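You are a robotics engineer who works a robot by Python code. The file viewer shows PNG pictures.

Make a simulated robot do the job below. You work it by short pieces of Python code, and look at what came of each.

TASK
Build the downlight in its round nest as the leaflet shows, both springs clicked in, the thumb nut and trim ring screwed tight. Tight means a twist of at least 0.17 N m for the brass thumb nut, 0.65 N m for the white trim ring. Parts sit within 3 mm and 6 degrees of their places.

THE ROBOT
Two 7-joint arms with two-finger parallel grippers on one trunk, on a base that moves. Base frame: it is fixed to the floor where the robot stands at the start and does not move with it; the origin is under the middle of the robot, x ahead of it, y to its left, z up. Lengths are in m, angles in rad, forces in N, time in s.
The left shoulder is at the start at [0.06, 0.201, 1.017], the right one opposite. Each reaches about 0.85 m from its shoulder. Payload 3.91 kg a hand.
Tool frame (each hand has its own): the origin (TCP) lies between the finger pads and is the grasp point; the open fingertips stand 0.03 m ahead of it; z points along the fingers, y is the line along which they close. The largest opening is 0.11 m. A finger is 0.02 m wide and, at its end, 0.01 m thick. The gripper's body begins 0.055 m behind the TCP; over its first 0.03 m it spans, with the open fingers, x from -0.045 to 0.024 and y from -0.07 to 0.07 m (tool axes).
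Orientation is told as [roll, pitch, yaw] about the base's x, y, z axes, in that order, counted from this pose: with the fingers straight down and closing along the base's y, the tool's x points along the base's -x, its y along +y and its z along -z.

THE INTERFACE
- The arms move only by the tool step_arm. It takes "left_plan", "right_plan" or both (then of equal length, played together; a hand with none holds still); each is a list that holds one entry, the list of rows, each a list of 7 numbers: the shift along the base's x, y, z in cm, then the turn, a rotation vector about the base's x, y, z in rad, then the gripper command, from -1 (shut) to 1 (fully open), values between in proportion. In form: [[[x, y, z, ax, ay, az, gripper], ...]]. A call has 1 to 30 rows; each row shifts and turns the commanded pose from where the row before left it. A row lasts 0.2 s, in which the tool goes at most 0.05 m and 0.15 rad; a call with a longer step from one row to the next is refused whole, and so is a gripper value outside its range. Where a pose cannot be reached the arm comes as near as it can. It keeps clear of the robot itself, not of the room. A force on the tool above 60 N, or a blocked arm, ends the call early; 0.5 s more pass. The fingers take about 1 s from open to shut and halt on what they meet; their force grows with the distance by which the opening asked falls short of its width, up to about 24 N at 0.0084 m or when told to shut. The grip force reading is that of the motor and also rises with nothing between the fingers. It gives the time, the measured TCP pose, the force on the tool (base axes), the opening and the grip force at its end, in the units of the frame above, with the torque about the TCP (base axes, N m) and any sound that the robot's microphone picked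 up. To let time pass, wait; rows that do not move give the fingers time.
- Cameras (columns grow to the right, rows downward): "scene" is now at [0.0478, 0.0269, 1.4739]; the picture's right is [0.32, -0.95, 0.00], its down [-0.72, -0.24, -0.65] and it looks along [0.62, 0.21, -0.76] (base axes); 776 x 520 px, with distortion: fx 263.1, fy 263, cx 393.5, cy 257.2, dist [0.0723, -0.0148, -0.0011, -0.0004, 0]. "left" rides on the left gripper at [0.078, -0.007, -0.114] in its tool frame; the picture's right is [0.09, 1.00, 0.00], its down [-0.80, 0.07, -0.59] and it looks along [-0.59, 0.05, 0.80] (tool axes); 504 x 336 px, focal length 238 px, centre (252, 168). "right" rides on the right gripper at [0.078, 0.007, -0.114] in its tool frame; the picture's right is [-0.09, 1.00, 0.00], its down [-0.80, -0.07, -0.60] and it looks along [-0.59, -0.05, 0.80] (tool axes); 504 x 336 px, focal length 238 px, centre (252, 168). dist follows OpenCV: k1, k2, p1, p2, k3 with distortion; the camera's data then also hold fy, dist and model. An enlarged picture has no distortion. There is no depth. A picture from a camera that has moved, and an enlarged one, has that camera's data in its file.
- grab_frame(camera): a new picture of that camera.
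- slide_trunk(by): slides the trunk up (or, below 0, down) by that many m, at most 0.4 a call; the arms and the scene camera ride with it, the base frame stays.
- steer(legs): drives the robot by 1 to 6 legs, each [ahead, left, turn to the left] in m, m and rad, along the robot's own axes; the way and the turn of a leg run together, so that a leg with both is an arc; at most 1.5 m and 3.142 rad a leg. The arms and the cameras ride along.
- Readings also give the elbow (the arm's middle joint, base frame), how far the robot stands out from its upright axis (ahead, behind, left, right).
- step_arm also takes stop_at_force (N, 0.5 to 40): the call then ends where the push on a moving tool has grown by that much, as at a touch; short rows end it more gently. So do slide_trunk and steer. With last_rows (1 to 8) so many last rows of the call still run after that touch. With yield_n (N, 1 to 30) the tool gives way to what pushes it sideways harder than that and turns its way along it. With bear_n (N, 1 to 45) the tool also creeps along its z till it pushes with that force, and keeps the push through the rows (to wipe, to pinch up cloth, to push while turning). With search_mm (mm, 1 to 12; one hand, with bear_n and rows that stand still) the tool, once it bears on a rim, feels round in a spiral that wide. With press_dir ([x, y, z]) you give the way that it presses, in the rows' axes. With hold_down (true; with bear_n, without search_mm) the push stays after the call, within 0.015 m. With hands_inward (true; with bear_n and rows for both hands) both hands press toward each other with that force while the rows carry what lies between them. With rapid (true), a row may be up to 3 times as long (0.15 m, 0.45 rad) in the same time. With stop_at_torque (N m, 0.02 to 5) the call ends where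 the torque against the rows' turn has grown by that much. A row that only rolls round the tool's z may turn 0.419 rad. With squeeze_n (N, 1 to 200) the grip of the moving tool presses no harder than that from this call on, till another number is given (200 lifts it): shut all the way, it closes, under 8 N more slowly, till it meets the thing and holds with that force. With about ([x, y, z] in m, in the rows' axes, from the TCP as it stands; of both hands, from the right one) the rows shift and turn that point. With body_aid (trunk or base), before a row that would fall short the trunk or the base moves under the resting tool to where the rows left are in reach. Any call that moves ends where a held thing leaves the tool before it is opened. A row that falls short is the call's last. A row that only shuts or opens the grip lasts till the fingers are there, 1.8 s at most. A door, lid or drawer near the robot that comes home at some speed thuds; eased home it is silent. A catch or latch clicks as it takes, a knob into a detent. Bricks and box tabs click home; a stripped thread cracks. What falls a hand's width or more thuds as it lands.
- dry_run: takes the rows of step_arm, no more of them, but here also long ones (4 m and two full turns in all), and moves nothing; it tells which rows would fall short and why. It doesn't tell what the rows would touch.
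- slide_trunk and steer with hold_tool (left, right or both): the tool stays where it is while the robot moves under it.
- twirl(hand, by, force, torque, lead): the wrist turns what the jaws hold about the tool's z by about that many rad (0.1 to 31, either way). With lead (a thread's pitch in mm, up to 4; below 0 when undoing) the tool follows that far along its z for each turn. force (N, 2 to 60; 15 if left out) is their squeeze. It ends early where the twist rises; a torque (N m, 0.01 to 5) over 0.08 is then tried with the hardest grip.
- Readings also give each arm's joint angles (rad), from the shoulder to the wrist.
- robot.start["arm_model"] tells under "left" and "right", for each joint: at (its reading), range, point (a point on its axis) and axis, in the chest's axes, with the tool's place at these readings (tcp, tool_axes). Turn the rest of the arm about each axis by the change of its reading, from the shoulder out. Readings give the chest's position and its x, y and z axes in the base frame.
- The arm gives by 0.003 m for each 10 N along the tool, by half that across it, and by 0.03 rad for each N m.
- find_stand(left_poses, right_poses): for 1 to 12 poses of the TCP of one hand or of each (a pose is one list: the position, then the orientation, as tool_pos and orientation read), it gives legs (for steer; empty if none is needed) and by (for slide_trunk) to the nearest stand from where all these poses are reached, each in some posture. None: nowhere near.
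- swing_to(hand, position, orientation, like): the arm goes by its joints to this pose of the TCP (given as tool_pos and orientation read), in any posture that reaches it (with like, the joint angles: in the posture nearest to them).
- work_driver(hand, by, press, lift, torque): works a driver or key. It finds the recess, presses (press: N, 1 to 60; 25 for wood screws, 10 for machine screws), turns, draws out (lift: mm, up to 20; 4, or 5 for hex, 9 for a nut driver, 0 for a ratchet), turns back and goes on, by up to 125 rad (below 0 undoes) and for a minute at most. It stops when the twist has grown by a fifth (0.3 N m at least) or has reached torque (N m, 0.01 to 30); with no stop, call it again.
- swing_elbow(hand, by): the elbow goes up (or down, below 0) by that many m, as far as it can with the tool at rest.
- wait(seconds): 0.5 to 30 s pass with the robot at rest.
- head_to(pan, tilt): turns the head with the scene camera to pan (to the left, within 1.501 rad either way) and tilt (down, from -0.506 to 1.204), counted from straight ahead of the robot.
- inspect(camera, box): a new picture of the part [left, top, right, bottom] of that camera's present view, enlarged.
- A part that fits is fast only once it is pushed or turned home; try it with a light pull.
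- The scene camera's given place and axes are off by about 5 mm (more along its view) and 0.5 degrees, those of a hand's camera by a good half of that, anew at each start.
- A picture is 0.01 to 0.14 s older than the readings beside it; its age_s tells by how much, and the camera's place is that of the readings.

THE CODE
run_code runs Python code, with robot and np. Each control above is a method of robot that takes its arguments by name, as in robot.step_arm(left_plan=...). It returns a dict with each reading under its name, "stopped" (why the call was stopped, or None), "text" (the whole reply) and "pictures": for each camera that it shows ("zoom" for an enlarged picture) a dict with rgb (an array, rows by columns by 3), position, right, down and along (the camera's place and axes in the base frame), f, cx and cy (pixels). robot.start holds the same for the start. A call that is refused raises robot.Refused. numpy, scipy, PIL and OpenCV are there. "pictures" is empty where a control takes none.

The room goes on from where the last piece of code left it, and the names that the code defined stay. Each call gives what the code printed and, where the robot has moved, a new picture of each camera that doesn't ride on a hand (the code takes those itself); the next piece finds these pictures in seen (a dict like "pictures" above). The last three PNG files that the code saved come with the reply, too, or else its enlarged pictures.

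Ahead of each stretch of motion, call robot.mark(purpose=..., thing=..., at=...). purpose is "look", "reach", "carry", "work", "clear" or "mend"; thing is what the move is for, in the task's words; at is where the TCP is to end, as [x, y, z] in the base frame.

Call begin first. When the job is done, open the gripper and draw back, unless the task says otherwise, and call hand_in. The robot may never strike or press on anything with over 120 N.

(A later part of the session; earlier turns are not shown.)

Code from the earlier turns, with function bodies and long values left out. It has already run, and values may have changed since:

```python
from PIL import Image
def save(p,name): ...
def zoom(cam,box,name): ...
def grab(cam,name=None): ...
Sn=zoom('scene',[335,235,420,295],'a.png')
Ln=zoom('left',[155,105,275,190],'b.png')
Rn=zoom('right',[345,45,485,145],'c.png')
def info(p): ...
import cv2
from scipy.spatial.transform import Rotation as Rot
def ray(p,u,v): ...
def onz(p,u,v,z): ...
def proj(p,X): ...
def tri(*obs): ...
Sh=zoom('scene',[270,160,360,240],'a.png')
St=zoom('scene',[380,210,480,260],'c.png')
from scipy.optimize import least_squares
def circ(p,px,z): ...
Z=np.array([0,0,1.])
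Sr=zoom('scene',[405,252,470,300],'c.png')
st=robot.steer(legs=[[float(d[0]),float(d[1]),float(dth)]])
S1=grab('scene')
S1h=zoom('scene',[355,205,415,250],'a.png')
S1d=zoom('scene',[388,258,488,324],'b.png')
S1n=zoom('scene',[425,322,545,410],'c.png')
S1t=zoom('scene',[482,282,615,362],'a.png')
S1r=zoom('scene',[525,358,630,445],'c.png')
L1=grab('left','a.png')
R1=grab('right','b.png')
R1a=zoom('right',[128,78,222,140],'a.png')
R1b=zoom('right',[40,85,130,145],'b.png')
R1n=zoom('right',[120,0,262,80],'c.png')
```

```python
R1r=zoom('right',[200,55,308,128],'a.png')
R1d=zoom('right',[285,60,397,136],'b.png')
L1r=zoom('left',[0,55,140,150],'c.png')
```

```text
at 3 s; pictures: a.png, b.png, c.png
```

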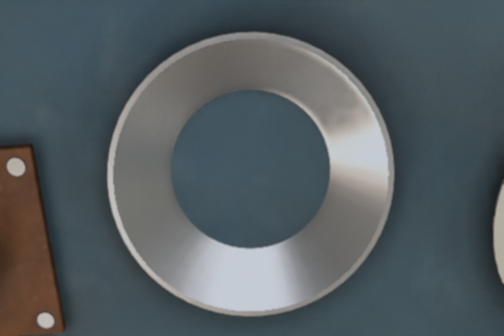

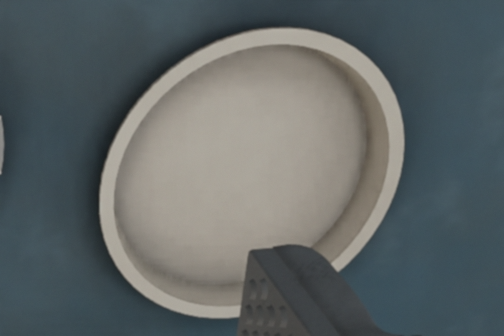

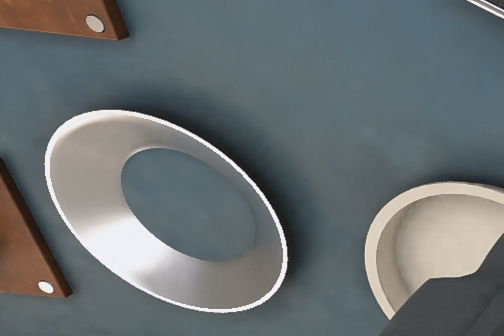

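```python
OBS=[] # (cam,pic,name,u,v)
def add(cam,p,**k):
    for n,(u,v) in k.items(): OBS.append((cam,p,n,u,v))
add('scene',Sn,NL=(131,356),FL=(222.5,107),FR=(620,163),NR=(567,423),pLN=(200,237),pLF=(223,170),pRN=(550,288),pRF=(566,218))
add('left',Ln,NL=(379,59),FL=(395,277),FR=(97,289),pLN=(353.5,166.5),pLF=(360,225.5),pRN=(77,178),pRF=(94,237))
add('right',Rn,NL=(428,49),FL=(366,279),NR=(82,129),pLN=(397,158),pLF=(380,221),pRN=(121,218),pRF=(117,276))
add('scene',St,tNL=(59,262),tFL=(85,171),tFR=(665,245),tNR=(665,343),nut=(294,231))
add('scene',S1n,NL=(155.5,317.5),FL=(217.5,45),FR=(587,164.5),NR=(569.5,468),pLN=(221.5,208),pLF=(237,132),pRN=(553.5,323),pRF=(558,240.5))
add('scene',S1t,tNL=(60,217),tFL=(75,106),tFR=(705,288),tNR=(725,418.5),nut=(309.5,221.5))
add('right',R1a,tNL=(400,72.5),tFL=(435,251.5),nut=(105,193))
add('right',R1b,tNR=(57.5,95),tFR=(161.5,273))
add('right',R1n,FR=(92,157),FL=(457.5,128),pRF=(74,30.5))
add('left',L1r,FL=(95,23.5),tFL=(46,287))
CAMS=['scene','left','right']
ERR={c:np.zeros(6) for c in CAMS}
def camR(p):
    M=np.stack([p['right'],p['down'],p['along']],1); u,_,vt=np.linalg.svd(M); return u@vt
def corr(p,e,s=None):
    M=camR(p); q=dict(p)
    q['position']=p['position']+M@e[3:]
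    M2=M@Rot.from_rotvec(e[:3]).as_matrix()
    if s is not None:
        q['position']=q['position']+s[3:]; M2=Rot.from_rotvec(s[:3]).as_matrix()@M2
    q['right'],q['down'],q['along']=M2.T
    return q
def key(p): return tuple(np.round(np.r_[p['position'],p['along']],4))
SAMEZ=[['NL','FL','FR','NR'],['tNL','tFL','tFR','tNR'],['pLN','pLF','pRN','pRF']]
EXTRA=[]
PT={};SHOT={}
def ba(verbose=True):
    names=sorted({o[2] for o in OBS}); shots=sorted({key(o[1]) for o in OBS})
    X0=[]
    for n in names:
        ob=[(o[1],o[3],o[4]) for o in OBS if o[2]==n]
        X0.append(tri(*ob)[0] if len(ob)>1 else onz(*ob[0],0.784))
    def unpack(x):
        E={c:x[6*i:6*i+6] for i,c in enumerate(CAMS)}
        P={n:x[18+3*i:21+3*i] for i,n in enumerate(names)}
        k=18+3*len(names)
        S={s:x[k+6*i:k+6*i+6] for i,s in enumerate(shots)}
        return E,P,S
    def f(x):
        E,P,S=unpack(x);r=[];cache={}
        for cam,p,n,u,v in OBS:
            if id(p) not in cache: cache[id(p)]=corr(p,E[cam],S[key(p)])
            r+=list((proj(cache[id(p)],P[n])-[u,v])/0.7)
        for c in CAMS:
            k=1 if c=='scene' else 0.55
            r+=list(E[c]/(k*np.array([.006,.006,.006,.0035,.0035,.006])))
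        for s in shots: r+=list(S[s]/np.array([.0008]*3+[.0004]*3))
        for g in SAMEZ:
            z=np.array([P[n][2] for n in g]); r+=list((z-z.mean())/0.0001)
        for e in EXTRA: r+=list(np.atleast_1d(e(E,P)))
        return np.array(r)
    res=least_squares(f,np.r_[np.zeros(18),np.ravel(X0),np.zeros(6*len(shots))],x_scale=0.001)
    E,P,S=unpack(res.x);sd=np.sqrt(np.diag(np.linalg.inv(res.jac.T@res.jac)));sE,sP,_=unpack(sd)
    ERR.update(E);PT.update(P);SHOT.update(S)
    if verbose:
        print('cost',2*res.cost,'dof',len(res.fun)-len(res.x),'max',np.abs(res.fun).max())
        for c in CAMS: print(c,E[c],sE[c])
        for n in names: print(n,P[n],sP[n])
def C(cam,p): return corr(p,ERR[cam],SHOT.get(key(p)))
ba()
```

```text
cost 36.12347646029362 dof 73 max 1.7367821649662285
scene [ 0.0029  0.0073 -0.0032 -0.0022 -0.0012 -0.0049] [0.002  0.0016 0.0015 0.0016 0.0019 0.0022]
left [-0.0005  0.0008 -0.0038 -0.0002 -0.0001  0.0057] [0.0024 0.0022 0.0016 0.0014 0.0015 0.0022]
right [ 0.004   0.0007  0.0049 -0.0003  0.0001 -0.0036] [0.0024 0.0013 0.0014 0.0014 0.0015 0.0022]
FL [0.6128 0.3465 0.7901] [0.002  0.0015 0.0022]
FR [0.637  0.1825 0.79  ] [0.0021 0.0016 0.0022]
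NL [0.4846 0.3276 0.79  ] [0.0019 0.0014 0.0022]
NR [0.5089 0.1635 0.79  ] [0.0019 0.0015 0.0022]
nut [0.7534 0.1671 0.7981] [0.0022 0.0016 0.0023]
pLF [0.5678 0.3249 0.8078] [0.0019 0.0015 0.0021]
pLN [0.5331 0.3195 0.8078] [0.0019 0.0015 0.0021]
pRF [0.5879 0.1904 0.8077] [0.002  0.0015 0.0021]
pRN [0.553  0.1852 0.8078] [0.002  0.0015 0.0021]
tFL [0.7719 0.2792 0.7877] [0.0022 0.0016 0.0022]
tFR [ 0.8137 -0.0031  0.7878] [0.0024 0.0018 0.0022]
tNL [0.7067 0.2695 0.7878] [0.0021 0.0016 0.0022]
tNR [ 0.7485 -0.0128  0.7877] [0.0023 0.0017 0.0022]
at 3 s; pictures: none, as the robot has not moved
```

```python
from scipy.ndimage import map_coordinates,gaussian_filter
def ring3(c,r,a): return np.stack([c[0]+r*np.cos(a),c[1]+r*np.sin(a),np.full_like(a,c[2])],1)
def edges(p,c,r,w=3,pol=0,a=None,thr=3,sig=0.8):
    # pol +1: brighter outside, -1: brighter inside
    if a is None: a=np.linspace(0,2*np.pi,120,endpoint=False)
    g=gaussian_filter(p['rgb'].astype(float).mean(2),sig)
    q=proj(p,ring3(c,r,a));t=proj(p,ring3(c,r,a+1e-3))-q;n=np.stack([t[:,1],-t[:,0]],1);n/=np.linalg.norm(n,axis=1)[:,None]
    o=proj(p,ring3(c,r*1.01,a))-q;n*=np.sign((n*o).sum(1))[:,None]
    s=np.arange(-w,w+.01,.25);out=[]
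    H,W=g.shape
    for qi,ni in zip(q,n):
        P=qi+s[:,None]*ni
        if P.min()<1 or P[:,0].max()>W-2 or P[:,1].max()>H-2: continue
        d=np.gradient(map_coordinates(g,[P[:,1],P[:,0]],order=3,prefilter=False),s)
        d=np.abs(d) if pol==0 else d*pol
        i=d.argmax()
        if 0<i<len(s)-1 and d[i]>thr: out.append(P[i])
    return np.array(out)
def onzs(p,px,z):
    px=np.array(px,float);d=p['along']+((px[:,0]-p['cx'])/p['f'])[:,None]*p['right']+((px[:,1]-p['cy'])/p['f'])[:,None]*p['down']
    return p['position']+d*((z-p['position'][2])/d[:,2])[:,None]
def fitc(views,z,fixz=False,r=None):
    P=onzs(*views[0],z); x0=np.r_[P[:,:2].mean(0),z,r or np.linalg.norm(P-P.mean(0),axis=1).mean()]
    def f(x):
        rr=[(np.linalg.norm(onzs(p,px,x[2])[:,:2]-x[:2],axis=1)-x[3]) for p,px in views]
        if fixz: rr.append([(x[2]-z)*1]*200)
        if r: rr.append([(x[3]-r)*1]*200)
        return np.concatenate(rr)*1000
    res=least_squares(f,x0,x_scale=.001); res=least_squares(f,res.x,loss='cauchy',f_scale=.2,x_scale=.001)
    return res.x,round(float(np.median(np.abs(res.fun[:sum(len(v[1]) for v in views)]))),3)
def snap(p,px,z,pol=0,w=3,a=None,thr=3):
    x,_=fitc([(p,px)],z,True)
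    for ww in (w,2):
        e=edges(p,x[:3],x[3],ww,pol,a,thr); x,_=fitc([(p,e)],z,True)
    return p,e
s=lambda p:C('scene',p);l=lambda p:C('left',p);r_=lambda p:C('right',p)
v1=snap(s(S1h),[(197,205),(391,79),(586,205),(391,338)],0.835,-1)
v2=(s(Sh),[(338,76),(365,84),(385,96),(397,115),(390,138),(372,156)])
print('hous out',fitc([v1,v2],0.835))
for z in (0.83,0.835,0.84): print(fitc([v1],z,True))
print('hous in',fitc([snap(s(S1h),[(208,205),(391,85),(574,205),(391,330)],0.835,1)],0.835,True))
print('fins bottom',fitc([(s(S1h),[(242,395),(262,416),(289,434),(320,447),(356,455),(392,457),(429,454),(465,446),(498,433),(524,415),(545,394)])],0.781,True))
print('diff out',fitc([snap(s(S1d),[(51,170),(200,55),(348,185),(205,296)],0.8,-1),snap(r_(R1d),[(99,200),(285,27),(405,140),(215,318)],0.8,-1)],0.8))
print('diff in',fitc([snap(s(S1d),[(65,170),(200,66),(334,185),(205,284)],0.8,1),snap(r_(R1d),[(114,200),(285,44),(389,140),(215,304)],0.8,1)],0.8))
print('refl out',fitc([snap(s(S1d),[(423,320),(545,213),(714,360),(595,462)],0.8,-1),snap(r_(R1r),[(108,175),(250,32),(394,175),(252,316)],0.8,-1),snap(l(L1r),[(45,165),(110,110),(288,260),(225,312)],0.8,-1)],0.8))
print('refl hole',fitc([snap(s(S1d),[(477,345),(548,283),(642,365),(572,425)],0.78,0),snap(r_(R1r),[(171,168),(250,89),(330,168),(252,248)],0.78,1),snap(l(L1r),[(121,182),(160,148),(256,228),(215,262)],0.78,1)],0.78))
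print('ring in',fitc([snap(s(S1r),[(222,190),(315,97),(531,310),(435,409)],0.79,1),snap(s(Sr),[(205,240),(370,110),(574,272),(410,404)],0.79,1)],0.79))
print('ring out',fitc([snap(s(S1r),[(176,180),(300,55),(581,340),(450,466)],0.79,-1),snap(s(Sr),[(148,235),(365,69),(632,285),(400,452)],0.79,-1)],0.79))
print('led',fitc([snap(s(S1t),[(105,163),(155,120),(232,186),(182,228)],0.8,-1),snap(r_(R1a),[(203,172),(275,107),(375,200),(305,266)],0.8,-1),snap(s(St),[(100,205),(160,166),(221,208),(162,248)],0.8,-1)],0.8))
print('nest in top',fitc([snap(s(S1n),[(245,215),(355,104),(524,278),(415,382)],0.795,0),snap(s(Sn),[(236,255),(390,137),(537,250),(380,370)],0.795,0),snap(l(Ln),[(107,165),(210,84),(343,190),(245,278)],0.795,0)],0.795))
print('led peg',tri((s(S1t),169,171),(r_(R1a),288,190.5),(s(St),160,204)))
S1hl=zoom('scene',[362,222,382,238],'a.png');S1hr=zoom('scene',[392,223,412,239],'b.png')
```

```text
hous out (array([0.8587, 0.7083, 0.8353, 0.0609]), 0.112)
(array([0.8638, 0.7113, 0.83  , 0.0614]), 0.112)
(array([0.859 , 0.7085, 0.835 , 0.0609]), 0.111)
(array([0.8541, 0.7057, 0.84  , 0.0605]), 0.11)
hous in (array([0.859 , 0.7085, 0.835 , 0.0573]), 0.103)
fins bottom (array([0.8572, 0.7073, 0.781 , 0.0566]), 0.128)
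diff out (array([0.7035, 0.5186, 0.7986, 0.0605]), 0.149)
diff in (array([0.7036, 0.5186, 0.7986, 0.0548]), 0.13)
refl out (array([0.7041, 0.3616, 0.796 , 0.0554]), 0.114)
refl hole (array([0.704 , 0.3615, 0.7815, 0.0317]), 0.135)
ring in (array([0.5805, 0.0536, 0.7938, 0.0552]), 0.054)
ring out (array([0.5804, 0.0536, 0.7928, 0.0727]), 0.085)
led (array([0.7454, 0.2321, 0.802 , 0.029 ]), 0.068)
nest in top (array([0.5606, 0.255 , 0.7956, 0.0592]), 0.111)
led peg (array([0.7454, 0.232 , 0.803 ]), array([0.0001, 0.0001, 0.    ]))
at 3 s; pictures: a.png, b.png
```

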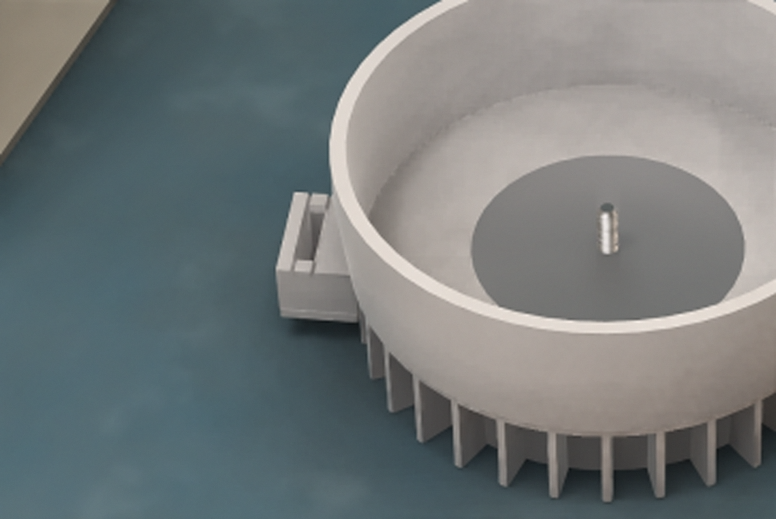

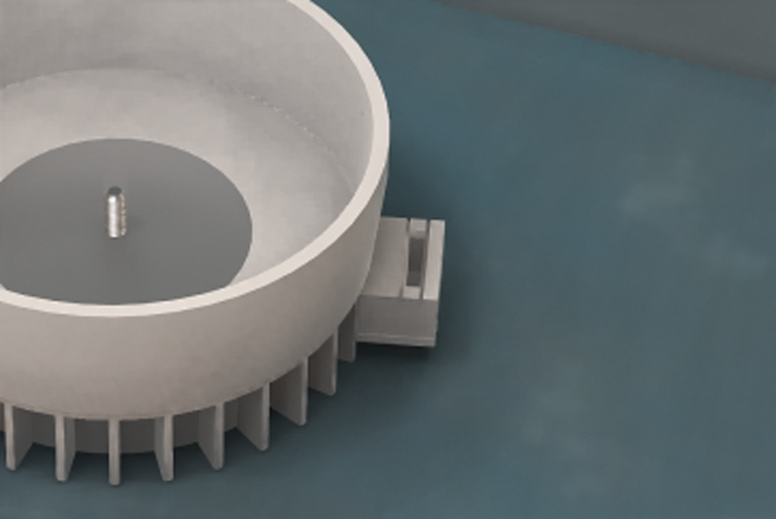

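```python
Hc=np.array([0.8587,0.7083])
def zaxis(p,u,v,c):
    o,d=ray(p,u,v);t=((c[:2]-o[:2])@d[:2])/(d[:2]@d[:2]);return o+t*d
print('stud top',zaxis(s(S1hl),607,207,Hc),'base',zaxis(s(S1hl),610,249,Hc))
for z in (0.802,0.805,0.808,0.811):
    print(z,'pad',fitc([(s(S1hl),[(471,245),(608,155),(745,245),(515,305),(705,302)])],z,True),'floor',fitc([(s(S1h),[(391,164),(300,185),(480,184),(235,240),(550,243)])],z,True,r=0.0573))
for z in (0.798,0.801,0.804,0.807,0.81):
    P=np.array([onz(s(S1hl),294,193,z),onz(s(S1hl),276,270,z),onz(s(S1hr),445,221,z),onz(s(S1hr),439,299,z)])
    d=P[:2].mean(0)-P[2:].mean(0)
    print(z,P.mean(0),np.linalg.norm(d)/2,np.arctan2(-d[0],d[1]),np.linalg.norm(P[0]-P[1]),np.linalg.norm(P[2]-P[3]))
z=0.807
for n,(u,v) in {'slot far L':(411,231),'slot far R':(426,231),'slot near L':(404,287),'slot near R':(421,287),'corner':(439,299)}.items():
    X=onz(s(S1hr),u,v,z);print(n,Rot.from_euler('z',-0.44).apply(X-np.r_[Hc,0]))
print('lug bottom',zaxis(s(S1hr),435,346,X))
```

```text
stud top [0.8587 0.7083 0.8152] base [0.8589 0.7079 0.8023]
0.802 pad (array([0.8612, 0.7094, 0.802 , 0.0293]), 0.017) floor (array([0.8553, 0.7088, 0.802 , 0.0573]), 1.157)
0.805 pad (array([0.8584, 0.7078, 0.805 , 0.0292]), 0.017) floor (array([0.8534, 0.7064, 0.805 , 0.0573]), 1.478)
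0.808 pad (array([0.8556, 0.7062, 0.808 , 0.0291]), 0.017) floor (array([0.8504, 0.7046, 0.808 , 0.0573]), 1.621)
0.811 pad (array([0.8529, 0.7046, 0.811 , 0.0289]), 0.017) floor (array([0.8474, 0.7029, 0.811 , 0.0573]), 1.763)
0.798 [0.8614 0.7098 0.798 ] 0.07448938857109093 0.4027099275103942 0.025851977508304612 0.02569933015204733
0.801 [0.8586 0.7082 0.801 ] 0.07416094987369849 0.4027099275103932 0.025737990939469508 0.025586016636110192
0.804 [0.8559 0.7066 0.804 ] 0.07383251117630611 0.40270992751039353 0.025624004370634453 0.02547270312017301
0.807 [0.8531 0.705  0.807 ] 0.07350407247891368 0.4027099275103942 0.025510017801799203 0.025359389604235928
0.81 [0.8504 0.7033 0.81  ] 0.07317563378152127 0.40270992751039386 0.025396031232964102 0.025246076088298892
slot far L [-0.0003 -0.0669  0.807 ]
slot far R [-0.0001 -0.0703  0.807 ]
slot near L [-0.0185 -0.0659  0.807 ]
slot near R [-0.0183 -0.0696  0.807 ]
corner [-0.0219 -0.0737  0.807 ]
lug bottom [0.8702 0.6325 0.7923]
at 3 s; pictures: none, as the robot has not moved
```

```python
from scipy.interpolate import PchipInterpolator
R0T=np.diag([-1.,1,-1])
def gw(w): return float(np.clip(2*w/0.11-1,-1,1))
GR={'left':1.0,'right':1.0}
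LOG=[]
def pose(h): return np.array(st[h+'_tool_pos']),Rot.from_euler('xyz',st[h+'_orientation'])
def rz(y): return Rot.from_euler('z',y)
def plan(h,way,ori=None,g=None,n=None,v=0.04,start=None,gspan=(0,0.8),rspan=(0,1)):
    p0,r0=start or pose(h)
    W=np.vstack([p0,np.atleast_2d(way)])
    d=np.r_[0,np.cumsum(np.maximum(np.linalg.norm(np.diff(W,axis=0),axis=1),1e-6))]
    f=PchipInterpolator(d/d[-1],W)
    if ori is None: r1=r0
    elif isinstance(ori,Rot): r1=ori
    else: r1=rz(ori)
    rv=(r1*r0.inv()).as_rotvec()
    g0=GR[h]; g1=g0 if g is None else g
    for N in ([n] if n else range(2,31)):
        t=np.linspace(0,1,N+1); sft=0.35*t+0.65*(t*t*(3-2*t))
        P=f(sft); a=np.clip((sft-rspan[0])/(rspan[1]-rspan[0]),0,1)
        dP=np.diff(P,axis=0); dR=np.diff(a)[:,None]*rv
        if np.linalg.norm(dP,axis=1).max()<=v and np.linalg.norm(dR,axis=1).max()<=0.145: break
    G=g0+(g1-g0)*np.clip((t[1:]-gspan[0])/(gspan[1]-gspan[0]),0,1)
    return np.c_[dP*100,dR,G].tolist()
def show(r,hs):
    print('t',r['t'],'stopped:',r['stopped'])
    for h in hs: print(' ',h,'pos',np.array(r[h+'_tool_pos']),'ori',np.array(r[h+'_orientation']),'F',r[h+'_ft_force'],'M',r[h+'_moment'],'w',r[h+'_gripper_width'],'gf',r[h+'_grasp_force'])
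    for line in r['text'].split('\n'):
        if line.split(':')[0] not in robot.start: print('  >',line)
def run(left=None,right=None,**k):
    global st
    a={}
    if left is not None: a['left_plan']=[left]; GR['left']=left[-1][6]
    if right is not None: a['right_plan']=[right]; GR['right']=right[-1][6]
    st=robot.step_arm(**a,**k); LOG.append(st); show(st,[x[:-5] for x in a]); return st
def go(h,way,ori=None,g=None,n=None,v=0.04,start=None,gspan=(0,0.8),rspan=(0,1),**k): return run(**{h:plan(h,way,ori,g,n,v,start,gspan,rspan)},**k)
def mark(p,t,at): robot.mark(purpose=p,thing=t,at=[float(x) for x in at])
def dirv(a): return np.array([np.cos(a),np.sin(a),0])
th=0.147;U=dirv(th);V=dirv(th+np.pi/2)
hy=0.403
Gh=np.r_[Hc,0.905]-0.0591*dirv(hy)
pl=plan('left',[Gh],hy-np.pi/2,gw(0.036))
pr=plan('right',[[0.70,0.0,1.0]],th,gw(0.075),n=len(pl))
print(len(pl),np.abs(pr).max(0))
print(robot.dry_run(left_plan=[pl+[[0,0,-3.2,0,0,0,0]]*2],right_plan=[pr+[[0,0,0,0,0,0,0]]*2])['text'])
for k,v in SHOT.items(): print(v)
```

```text
13 [0.6056 3.6151 1.0208 0.0001 0.0001 0.0023 0.9388]
every row is in reach
[ 0.0001 -0.0001  0.0001  0.      0.0001 -0.    ]
[-0.0003 -0.     -0.0001  0.     -0.0001  0.    ]
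[-0.0004  0.      0.0002 -0.     -0.0001  0.    ]
[ 0.0001 -0.     -0.0002  0.0001 -0.      0.0001]
[ 0.0003  0.      0.      0.      0.0001 -0.0001]
[ 0.0001  0.0003  0.     -0.0001  0.     -0.    ]
at 3 s; pictures: scene
```

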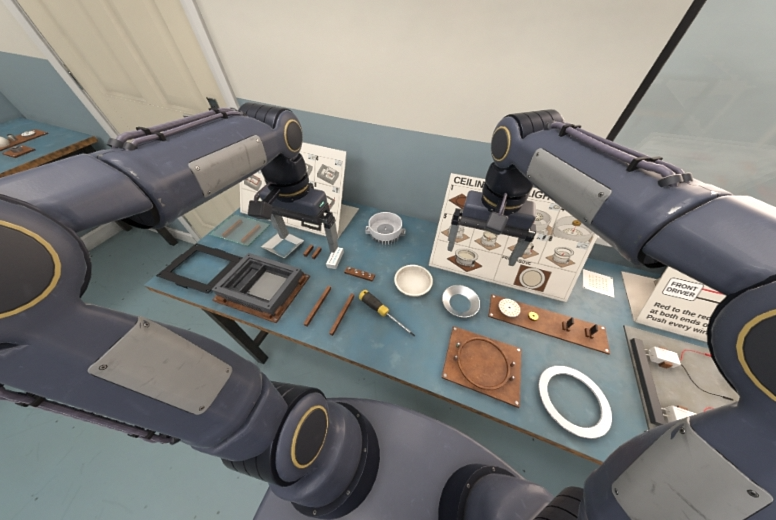

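```python
q=onz(s(S1),340,235,0.78);print('flood leaflet corner',q,onz(s(S1),358,208,0.78))
assert q[1]>0.82
mark('reach','downlight housing',Gh-[0,0,0.064])
run(left=pl,right=pr)
L2=grab('left','a.png');R2=grab('right','b.png');info(L2);print(st['left_joint angles'],st['chest position'])
```

```text
flood leaflet corner [0.7698 0.8544 0.78  ] [0.9362 0.8832 0.78  ]
t 6.4 stopped: None
  left pos [0.8042 0.6877 0.9068] ori [ 0.     0.006 -1.164] F [-0.8, 1.1, 0.8] M [-0.03, -0.01, -0.03] w 0.0359 gf 0.0
  right pos [ 0.6975 -0.0029  1.0005] ori [0.004 0.004 0.149] F [-0.6, 0.5, 0.7] M [0.0, 0.01, 0.03] w 0.0761 gf 0.0
  > left joints allow a turn about the tool's z of: [1.745, -4.538]
  > right joints allow a turn about the tool's z of: [4.189, -2.793]
{'position': [0.7677, 0.7547, 1.0223], 'right': [0.8798, 0.4753, -0.0004], 'down': [0.384, -0.7102, 0.5901], 'along': [0.2803, -0.5193, -0.8074], 'f': 237.7, 'cx': 252.0, 'cy': 168.0, 'age_s': 0.113} (336, 504, 3)
[0.108, 1.054, 0.171, 0.691, -0.51, 1.414, -1.271] [0.1987, 0.3099, 1.0159]
at 6 s; pictures: scene, a.png, b.png
```

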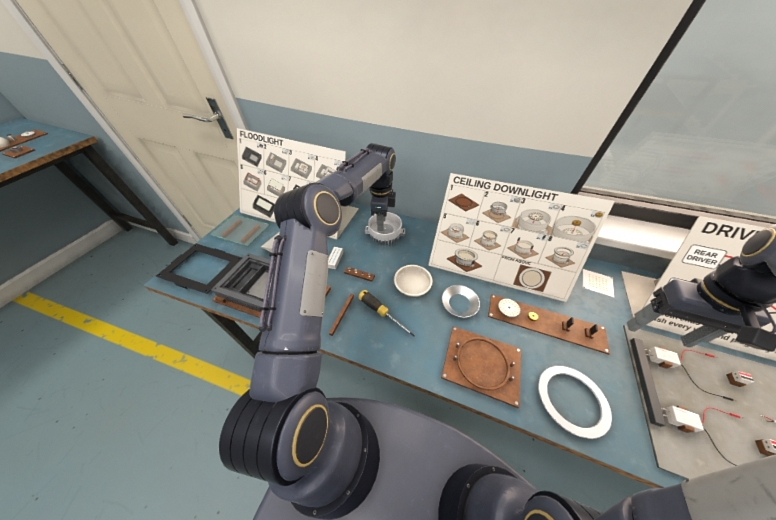

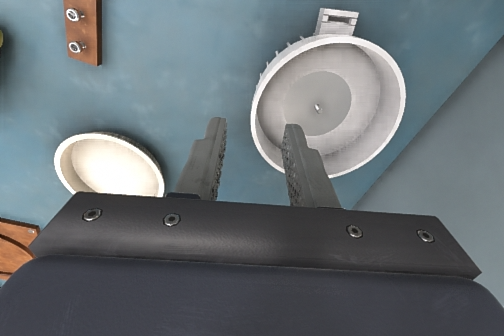

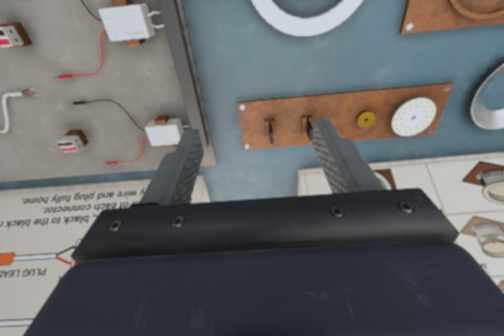

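```python
L2h=zoom('left',[230,0,430,185],'a.png')
R2a=zoom('right',[228,88,338,160],'b.png')
R2b=zoom('right',[345,72,465,152],'c.png')
```

```text
at 6 s; pictures: a.png, b.png, c.png
```

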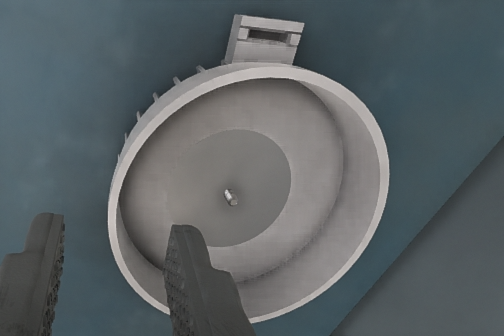

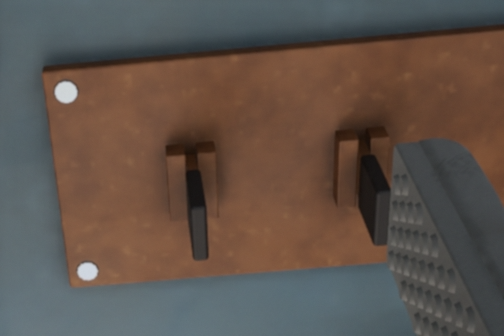

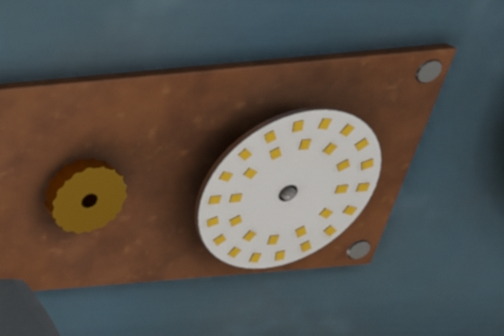

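```python
L2l=zoom('left',[300,0,378,52],'a.png')
L2s=zoom('left',[275,75,365,135],'b.png')
L2f=zoom('left',[195,95,325,180],'c.png')
```

```text
at 6 s; pictures: a.png, b.png, c.png
```

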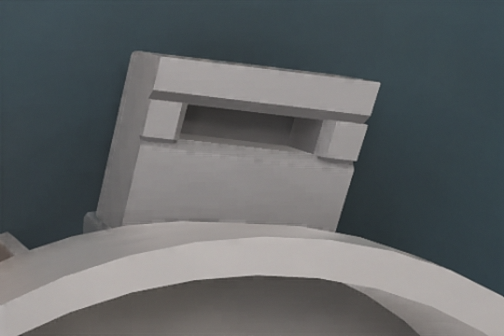

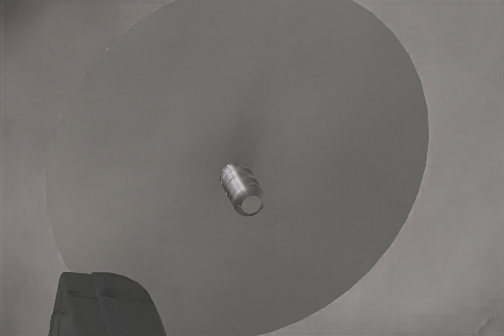

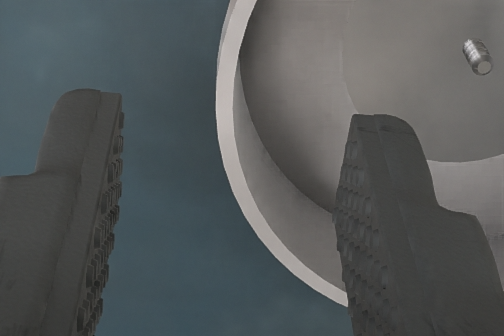

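```python
add('right',R2a,tNR=(66,92),tFR=(87,271))
add('right',R2b,tNL=(429,71.5),tFL=(359,250),nut=(89.5,200.5))
add('left',L2s,stud0=(252,205.5)); add('scene',S1hl,stud0=(607,207),lugF0=(294,193),lugN0=(276,270))
add('left',L2l,lugF0=(381,82.5),lugN0=(161,56.5))
ba()
v3=snap(l(L2h),[(108,215),(265,67),(389,165),(265,320),(160,110)],0.835,-1)
print(fitc([v3,(s(S1h),v1[1])],0.835))
v4=snap(l(L2h),[(117,215),(265,78),(381,165),(265,315),(165,118)],0.835,1)
print(fitc([v4],0.835,True))
def intool(h,X,r=None):
    r=r or st
    return (Rot.from_euler('xyz',r[h+'_orientation']).as_matrix()@R0T).T@(np.array(X)-r[h+'_tool_pos'])
for u,v in [(122,93),(353,115)]:
    print('tip',intool('left',onz(l(L2f),u,v,st['left_tool_pos'][2]-0.03)),intool('left',onz(L2f,u,v,st['left_tool_pos'][2]-0.03)))
zl=PT['lugF0'][2]
d=PT['lugF0']-PT['lugN0'];print('lug heading',np.arctan2(d[1],d[0]))
for n,(u,v) in dict(a=(183,102),b=(175,140),c=(335,121),d=(327,157),e=(161,56.5),f=(381,82.5),g=(153,90),h=(371,116)).items():
    print(n,rz(-hy).apply(onz(l(L2l),u,v,zl)-PT['stud0']))
```

```text
cost 46.27952439077072 dof 86 max 1.9066512349746916
scene [ 0.0052  0.0087 -0.0034 -0.0004 -0.0003 -0.0057] [0.0017 0.0013 0.0012 0.0014 0.0018 0.002 ]
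left [-0.0035 -0.0004 -0.0047 -0.0023 -0.0004  0.0063] [0.0021 0.0021 0.0015 0.0011 0.0014 0.0018]
right [ 0.0016 -0.0001  0.005  -0.0027  0.0008 -0.0038] [0.002  0.001  0.0012 0.0009 0.0013 0.002 ]
FL [0.6149 0.3441 0.7903] [0.0013 0.0008 0.002 ]
FR [0.6391 0.1799 0.7903] [0.0013 0.0008 0.002 ]
NL [0.4864 0.3252 0.7902] [0.0012 0.0008 0.002 ]
NR [0.5106 0.1609 0.7902] [0.0013 0.0009 0.002 ]
lugF0 [0.8426 0.7783 0.8037] [0.0009 0.0013 0.0021]
lugN0 [0.8185 0.768  0.804 ] [0.0009 0.0013 0.002 ]
nut [0.7556 0.1644 0.7988] [0.0013 0.0008 0.0021]
pLF [0.5697 0.3225 0.808 ] [0.0013 0.0008 0.002 ]
pLN [0.535  0.3171 0.808 ] [0.0013 0.0008 0.002 ]
pRF [0.5898 0.1879 0.808 ] [0.0013 0.0008 0.002 ]
pRN [0.5549 0.1827 0.808 ] [0.0013 0.0008 0.002 ]
stud0 [0.8594 0.7051 0.8183] [0.0009 0.0012 0.0019]
tFL [0.7742 0.2767 0.7884] [0.0013 0.0008 0.0021]
tFR [ 0.816  -0.0062  0.7884] [0.0014 0.0009 0.0021]
tNL [0.7089 0.267  0.7883] [0.0013 0.0008 0.002 ]
tNR [ 0.7507 -0.0157  0.7883] [0.0014 0.0009 0.0021]
(array([0.8591, 0.7051, 0.8385, 0.0609]), 0.113)
(array([0.8606, 0.7044, 0.835 , 0.0582]), 0.011)
tip [ 0.0072 -0.0199  0.03  ] [ 0.0088 -0.018   0.0301]
tip [0.0069 0.0184 0.03  ] [0.0082 0.0218 0.03  ]
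lug heading 0.4031393833034894
a [-0.0091  0.0699 -0.0146]
b [-0.0089  0.0661 -0.0146]
c [ 0.0093  0.0697 -0.0146]
d [ 0.0096  0.0661 -0.0146]
e [-0.0128  0.074  -0.0146]
f [ 0.0133  0.074  -0.0146]
g [-0.0129  0.0707 -0.0146]
h [ 0.0133  0.0706 -0.0146]
at 6 s; pictures: none, as the robot has not moved
```

```python
Hc=np.array([0.8592,0.7051])
Gh=np.r_[Hc,0.8445]-0.0582*dirv(hy)
rows=plan('left',[Gh],hy-np.pi/2,v=0.02)
run(left=rows+[[0,0,0,0,0,0,gw(0.014)]])
L3=grab('left','a.png');print(Gh)
```

```text
t 8.2 stopped: None
  left pos [0.8057 0.6802 0.8438] ori [ 0.    -0.004 -1.172] F [0.4, 0.6, -0.3] M [0.0, 0.0, 0.01] w 0.0138 gf 0.1
  > left joints allow a turn about the tool's z of: [1.745, -4.538]
[0.8057 0.6823 0.8445]
at 8 s; pictures: scene, a.png
```

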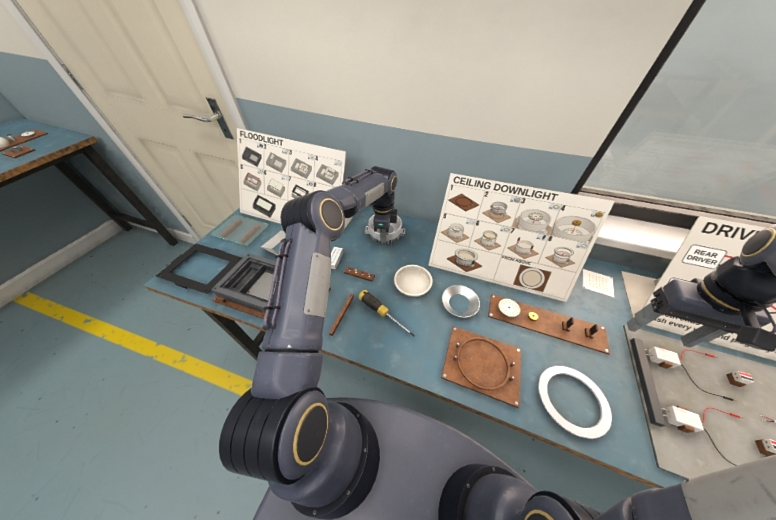

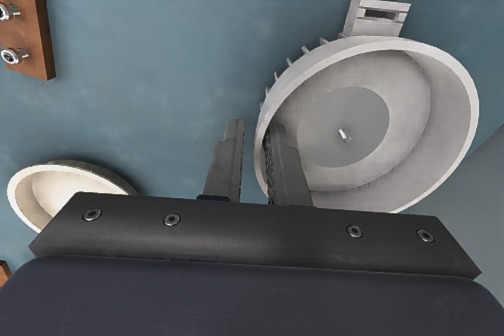

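```python
L3s=zoom('left',[300,100,390,160],'a.png');L3l=zoom('left',[335,0,425,60],'b.png');st3=st
run(left=[[0,0,0,0,0,0,-1]])
L4s=zoom('left',[300,100,390,160],'c.png');L4l=zoom('left',[335,0,425,60],'d.png');st4=st;L4=grab('left')
def side(ps,name):
    Image.fromarray(np.hstack([p['rgb'] for p in ps])).save(name)
side([L3s,L4s],'a.png');side([L3l,L4l],'b.png');save(L4,'c.png')
```

```text
t 9.2 stopped: None
  left pos [0.8062 0.6799 0.8453] ori [ 0.009 -0.004 -1.171] F [0.8, 0.1, 1.5] M [0.12, -0.37, 0.02] w 0.004 gf 24.0
  > left_mean force: [0.01, 0.15, 1.06]
  > right_mean force: [0.1, -0.09, 0.22]
  > left joints allow a turn about the tool's z of: [1.745, -4.538]
at 9 s; pictures: scene, a.png, b.png, c.png
```

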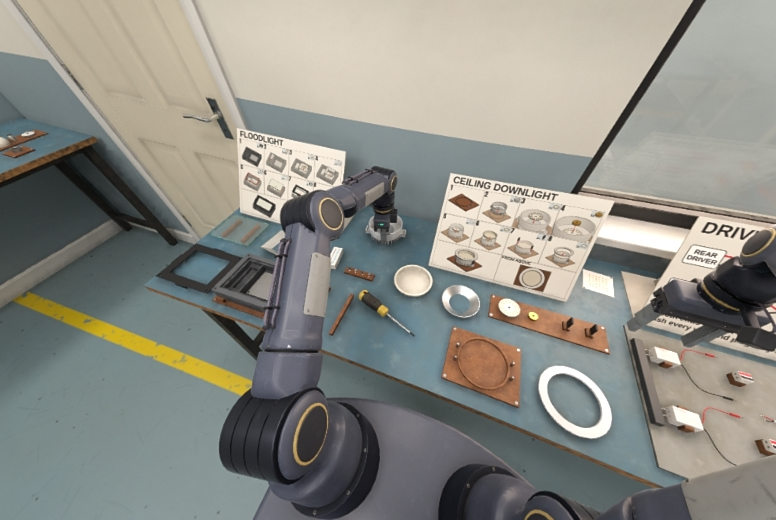

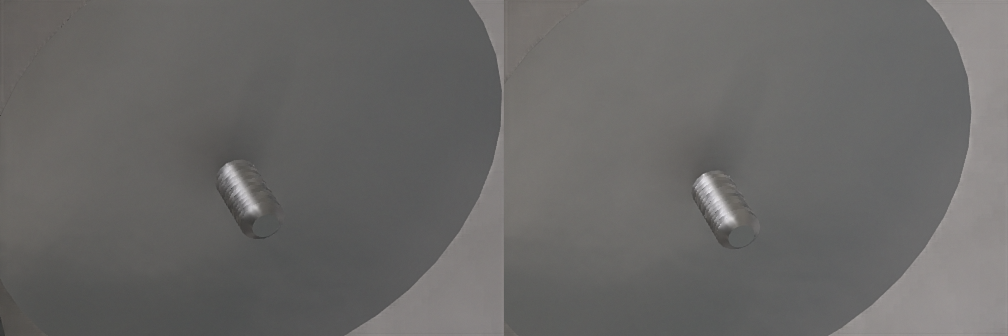

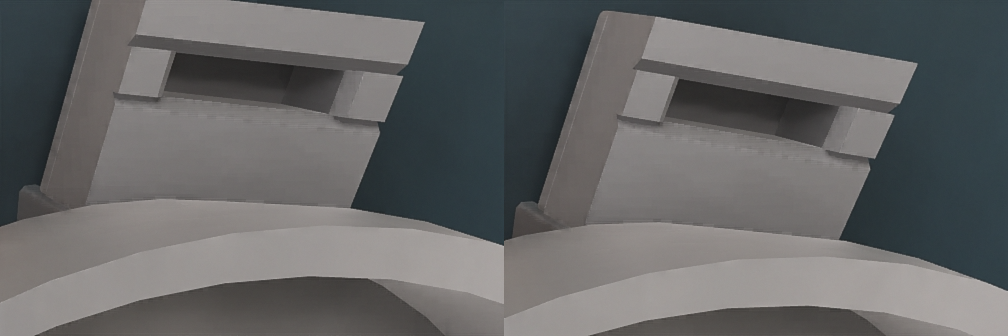

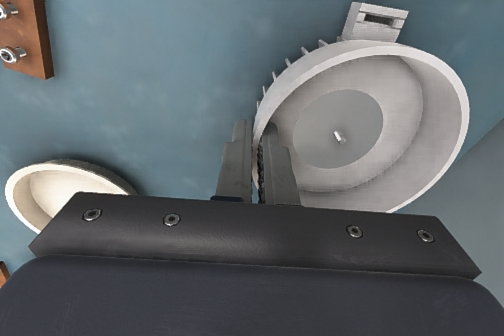

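```python
add('left',L3s,stud0=(265,225),lugF0=(425,22))
ba(False)
Nc=np.mean([PT[k] for k in ('NL','FL','FR','NR')],0);print(Nc,PT['stud0'])
T=np.r_[Nc[:2],0.885]-0.058*U
mark('carry','downlight housing',[T[0],T[1],0.853])
go('left',[[0.802,0.679,0.885],[0.68,0.62,0.915],[0.55,0.42,0.91],T],th-np.pi/2+0.01,v=0.033,rspan=(0.08,0.95))
L5=grab('left','a.png');st5=st
```

```text
[0.5794 0.2852 0.7764] [0.8193 0.7127 0.852 ]
t 14.6 stopped: None
  left pos [0.5196 0.2739 0.8837] ori [-0.013  0.001 -1.417] F [0.4, 0.1, -1.4] M [-0.02, 0.05, -0.02] w 0.0035 gf 24.1
  > left joints allow a turn about the tool's z of: [3.142, -4.363]
at 15 s; pictures: scene, a.png
```

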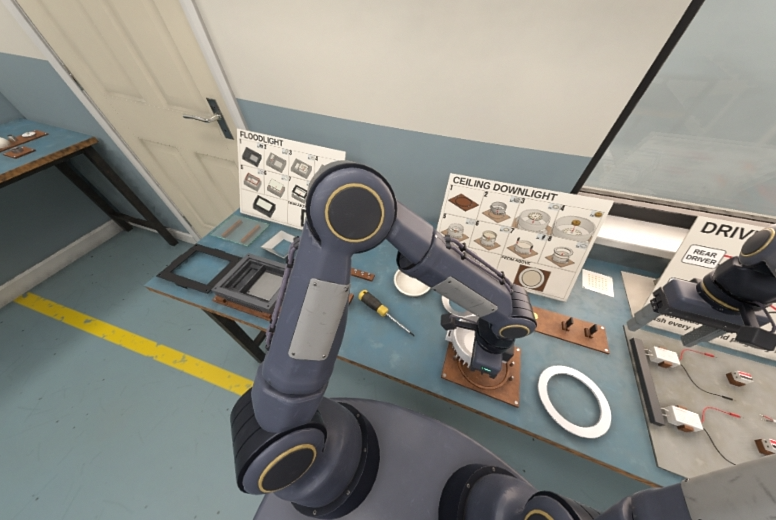

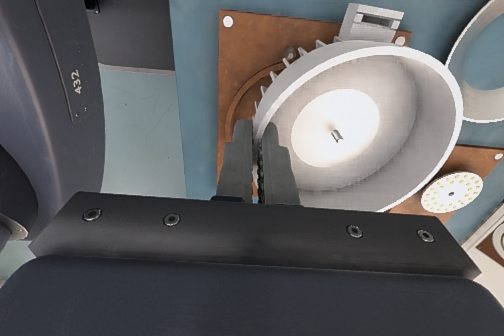

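```python
OBS.pop(); add('left',L3l,lugF0=(425,22))
ba()
L5a=zoom('left',[205,0,315,73],'a.png');L5l=zoom('left',[335,0,425,60],'b.png');L5s=zoom('left',[300,100,390,160],'c.png');L5h=zoom('left',[240,30,480,220],'d.png');L5t=zoom('left',[414,140,504,215],'d.png')
side([L5a,L5l],'a.png');side([L5s,L5h],'b.png');save(L5t,'c.png')
```

```text
cost 52.132906741542634 dof 90 max 1.6400934523407744
scene [ 0.0051  0.0086 -0.0033 -0.0008 -0.0002 -0.0064] [0.0017 0.0013 0.0012 0.0013 0.0018 0.002 ]
left [-0.0038 -0.0005 -0.0048 -0.0019 -0.0009  0.0054] [0.002  0.002  0.0015 0.001  0.0014 0.0017]
right [ 0.0019 -0.      0.0051 -0.0025  0.0004 -0.0046] [0.002  0.001  0.0012 0.0009 0.0013 0.0019]
FL [0.614  0.3443 0.7908] [0.0012 0.0008 0.002 ]
FR [0.6382 0.1801 0.7908] [0.0012 0.0008 0.002 ]
NL [0.4855 0.3254 0.7908] [0.0011 0.0008 0.002 ]
NR [0.5098 0.1612 0.7908] [0.0012 0.0008 0.002 ]
lugF0 [0.8428 0.7792 0.8031] [0.0009 0.0012 0.002 ]
lugN0 [0.8186 0.7689 0.8034] [0.0008 0.0012 0.0019]
nut [0.7546 0.1647 0.7993] [0.0012 0.0008 0.002 ]
pLF [0.5688 0.3227 0.8086] [0.0012 0.0008 0.002 ]
pLN [0.5341 0.3173 0.8086] [0.0012 0.0008 0.002 ]
pRF [0.589  0.1881 0.8085] [0.0012 0.0008 0.002 ]
pRN [0.554  0.1829 0.8086] [0.0012 0.0008 0.002 ]
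stud0 [0.8595 0.7057 0.8177] [0.0008 0.0011 0.0019]
tFL [0.7733 0.2768 0.7889] [0.0012 0.0008 0.002 ]
tFR [ 0.8151 -0.0059  0.7889] [0.0013 0.0009 0.002 ]
tNL [0.708  0.2672 0.7889] [0.0012 0.0008 0.002 ]
tNR [ 0.7498 -0.0155  0.7888] [0.0013 0.0009 0.002 ]
at 15 s; pictures: a.png, b.png, c.png
```

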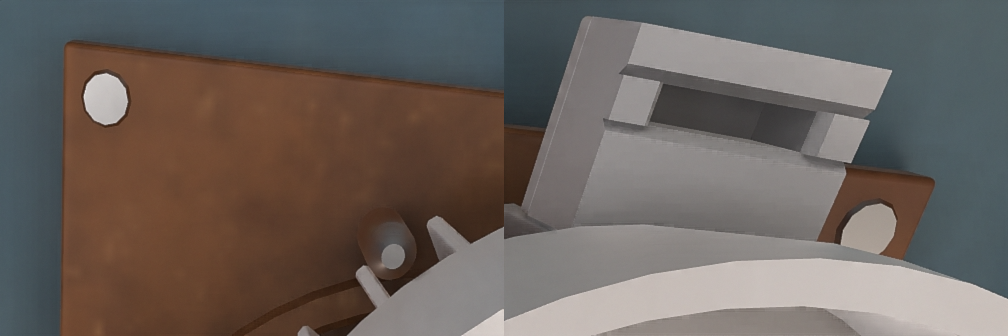

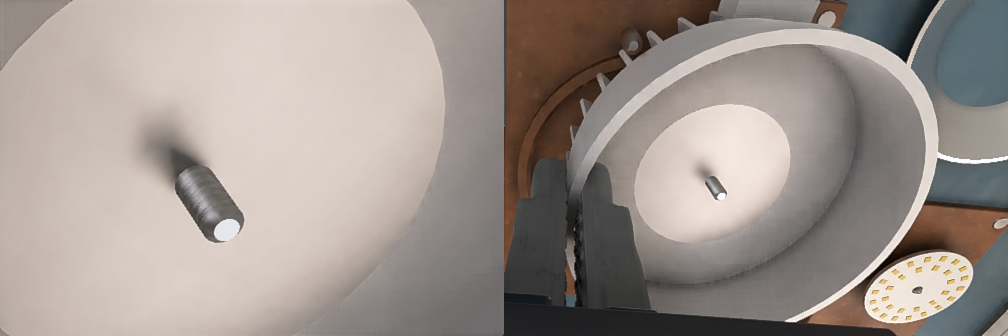

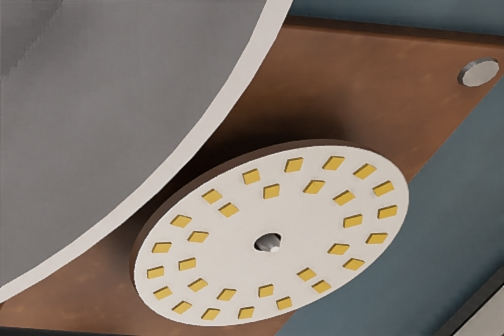

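```python
add('left',L5a,NL=(105.5,99),pLN=(393.5,257)); add('left',L5t,tFL=(480.5,73)); add('left',L5l,FL=(365,231))
ba()
o,_=fitc([(l(L2h),v3[1]),(s(S1h),v1[1]),snap(l(L3),[(255,130),(380,37),(479,110),(420,200),(300,65)],0.838,-1)],0.838);print('rim',o)
print('inner',fitc([(l(L2h),v4[1])],o[2],True))
pa=snap(l(L2s),[(47,200),(100,55),(170,2),(360,5),(428,130),(380,255),(260,334)],0.807,0,thr=1)
pb=snap(l(L3s),[(2,115),(108,2),(470,2),(501,95),(440,250),(345,334)],0.807,0,thr=1)
print('pad',fitc([pa,pb,(s(S1hl),[(471,245),(608,155),(745,245),(515,305),(705,302)]*5)],0.807))
for k in ('stud0','lugF0','lugN0'): print(k,rz(-hy).apply(PT[k]-o[:3]))
```

```text
cost 57.97519088413827 dof 98 max 1.9153318716367278
scene [ 0.0044  0.0084 -0.0036  0.0002 -0.0006 -0.0053] [0.0016 0.0012 0.0011 0.0011 0.0017 0.0015]
left [-0.003  -0.0004 -0.0043 -0.0026 -0.0003  0.0063] [0.0018 0.0013 0.0011 0.0006 0.0012 0.0015]
right [ 0.0019  0.      0.0048 -0.0031  0.0007 -0.0033] [0.002  0.001  0.0011 0.0008 0.0012 0.0016]
FL [0.6149 0.3437 0.7899] [0.0006 0.0006 0.0018]
FR [0.6392 0.1795 0.7899] [0.0007 0.0006 0.0018]
NL [0.4865 0.3247 0.7899] [0.0006 0.0005 0.0018]
NR [0.5108 0.1605 0.7899] [0.0006 0.0006 0.0018]
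lugF0 [0.8426 0.778  0.803 ] [0.0007 0.0007 0.0019]
lugN0 [0.8184 0.7677 0.8033] [0.0007 0.0007 0.0019]
nut [0.7556 0.1641 0.7984] [0.0007 0.0007 0.0018]
pLF [0.5698 0.3221 0.8076] [0.0006 0.0006 0.0018]
pLN [0.5353 0.3168 0.8076] [0.0006 0.0006 0.0018]
pRF [0.59   0.1874 0.8075] [0.0006 0.0006 0.0018]
pRN [0.5551 0.1823 0.8076] [0.0006 0.0006 0.0018]
stud0 [0.8592 0.7046 0.8177] [0.0007 0.0007 0.0018]
tFL [0.7742 0.2763 0.788 ] [0.0007 0.0007 0.0018]
tFR [ 0.8161 -0.0065  0.788 ] [0.0009 0.0008 0.0018]
tNL [0.709  0.2666 0.788 ] [0.0007 0.0006 0.0018]
tNR [ 0.7508 -0.0161  0.788 ] [0.0008 0.0008 0.0018]
rim [0.8588 0.7046 0.8378 0.0609]
inner (array([0.8587, 0.7047, 0.8378, 0.0573]), 0.014)
pad (array([0.8591, 0.7046, 0.8056, 0.031 ]), 0.053)
stud0 [ 0.0003 -0.0002 -0.0202]
lugF0 [ 0.0139  0.0738 -0.0349]
lugN0 [-0.0125  0.0738 -0.0345]
at 15 s; pictures: none, as the robot has not moved
```

```python
def rays(p,px):
    px=np.array(px,float);return p['along']+((px[:,0]-p['cx'])/p['f'])[:,None]*p['right']+((px[:,1]-p['cy'])/p['f'])[:,None]*p['down']
def local(p,c,R):
    q=dict(p);Ri=R.inv();q['position']=Ri.apply(p['position']-c)
    for k in ('right','down','along'): q[k]=Ri.apply(p[k])
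    return q
def fitpose(circs,points,c0,y0,tiltprior=1.0):
    # circs: (pic,px,radius,dz) ; points: (pic,(u,v),local xyz)
    def f(x):
        R=Rot.from_rotvec([x[3],x[4],0])*rz(x[5]);r=[]
        for p,px,rad,dz in circs: r+=list((np.linalg.norm(onzs(local(p,x[:3],R),px,dz)[:,:2],axis=1)-rad)*1000/0.3)
        for p,uv,X in points: r+=list((proj(local(p,x[:3],R),np.array(X))-uv)/1.5)
        return np.r_[r,(x[5]-y0)*.1,x[3]/tiltprior,x[4]/tiltprior]
    res=least_squares(f,np.r_[c0,0,0,y0],x_scale=.001);res=least_squares(f,res.x,x_scale=.001,loss='soft_l1')
    x=res.x;print('pose',x,'med',np.median(np.abs(res.fun)).round(3),'last',res.fun[-3-2*len(points):-3])
    return x[:3],Rot.from_rotvec([x[3],x[4],0])*rz(x[5])
def tedges(p,c,R,rad,dz,w=3,pol=0,thr=3,a=None): return edges(local(p,c,R),[0,0,dz],rad,w,pol,a,thr)
HP=dict(stud=[0.0002,-0.0001,-0.0202],lugF=[0.0135,0.0738,-0.0347],lugN=[-0.0129,0.0738,-0.0347])
pp=[(l(L5s),(227,229.5),HP['stud']),(l(L5l),(388,70.5),HP['lugF']),(l(L5l),(138,23.5),HP['lugN'])]
c,R=fitpose([(l(L5h),[(300,29),(434,145),(100,115),(380,270),(400,62)],0.0609,0)],pp,[0.577,0.283,0.877],th)
for i in range(2):
    cs=[(l(L5h),tedges(l(L5h),c,R,0.0609,0,3,-1),0.0609,0),(l(L5h),tedges(l(L5h),c,R,0.0573,0,3,1),0.0573,0),(l(L5h),tedges(l(L5h),c,R,0.031,-0.0322,3,-1),0.031,-0.0322)]
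    c,R=fitpose(cs,pp,c,th)
print('axis',R.apply(Z),'bottom',c+R.apply([0,0,-0.057]))
hc5,hR5=c,R
def draw(p,name,circles=(),pts=(),k=2):
    im=cv2.resize(p['rgb'],None,fx=k,fy=k,interpolation=cv2.INTER_CUBIC)
    for c,R,rad,dz in circles:
        P=c+R.apply(ring3([0,0,dz],rad,np.linspace(0,6.283,90)))
        for u,v in proj(p,P): cv2.circle(im,(int(round((u+.5)*k-.5)),int(round((v+.5)*k-.5))),1,(255,0,0),-1)
    for X in pts:
        u,v=proj(p,np.array(X)); cv2.drawMarker(im,(int(round((u+.5)*k-.5)),int(round((v+.5)*k-.5))),(0,255,0),cv2.MARKER_CROSS,12)
    Image.fromarray(im).save(name)
draw(l(L5h),'a.png',[(c,R,.0609,0),(c,R,.0573,0),(c,R,.031,-.0322),(c,R,.0573,-.0325),(c,R,.0575,-.057)])
```

```text
pose [ 0.577   0.2829  0.8732 -0.0125  0.011   0.0997] med 0.297 last [-0.3147 -0.0284  3.2351  0.5882 -3.2448  0.168 ]
pose [ 0.5776  0.2828  0.8731 -0.0146  0.0394  0.0942] med 0.402 last [-0.5013  0.7122  1.112   2.5322 -2.3814  1.2864]
pose [ 0.5783  0.2828  0.873  -0.0127  0.067   0.0906] med 0.161 last [-0.1602  0.2893  0.325   2.1473 -0.7126  0.3829]
axis [0.067  0.0127 0.9977] bottom [0.5745 0.2821 0.8161]
at 15 s; pictures: a.png
```

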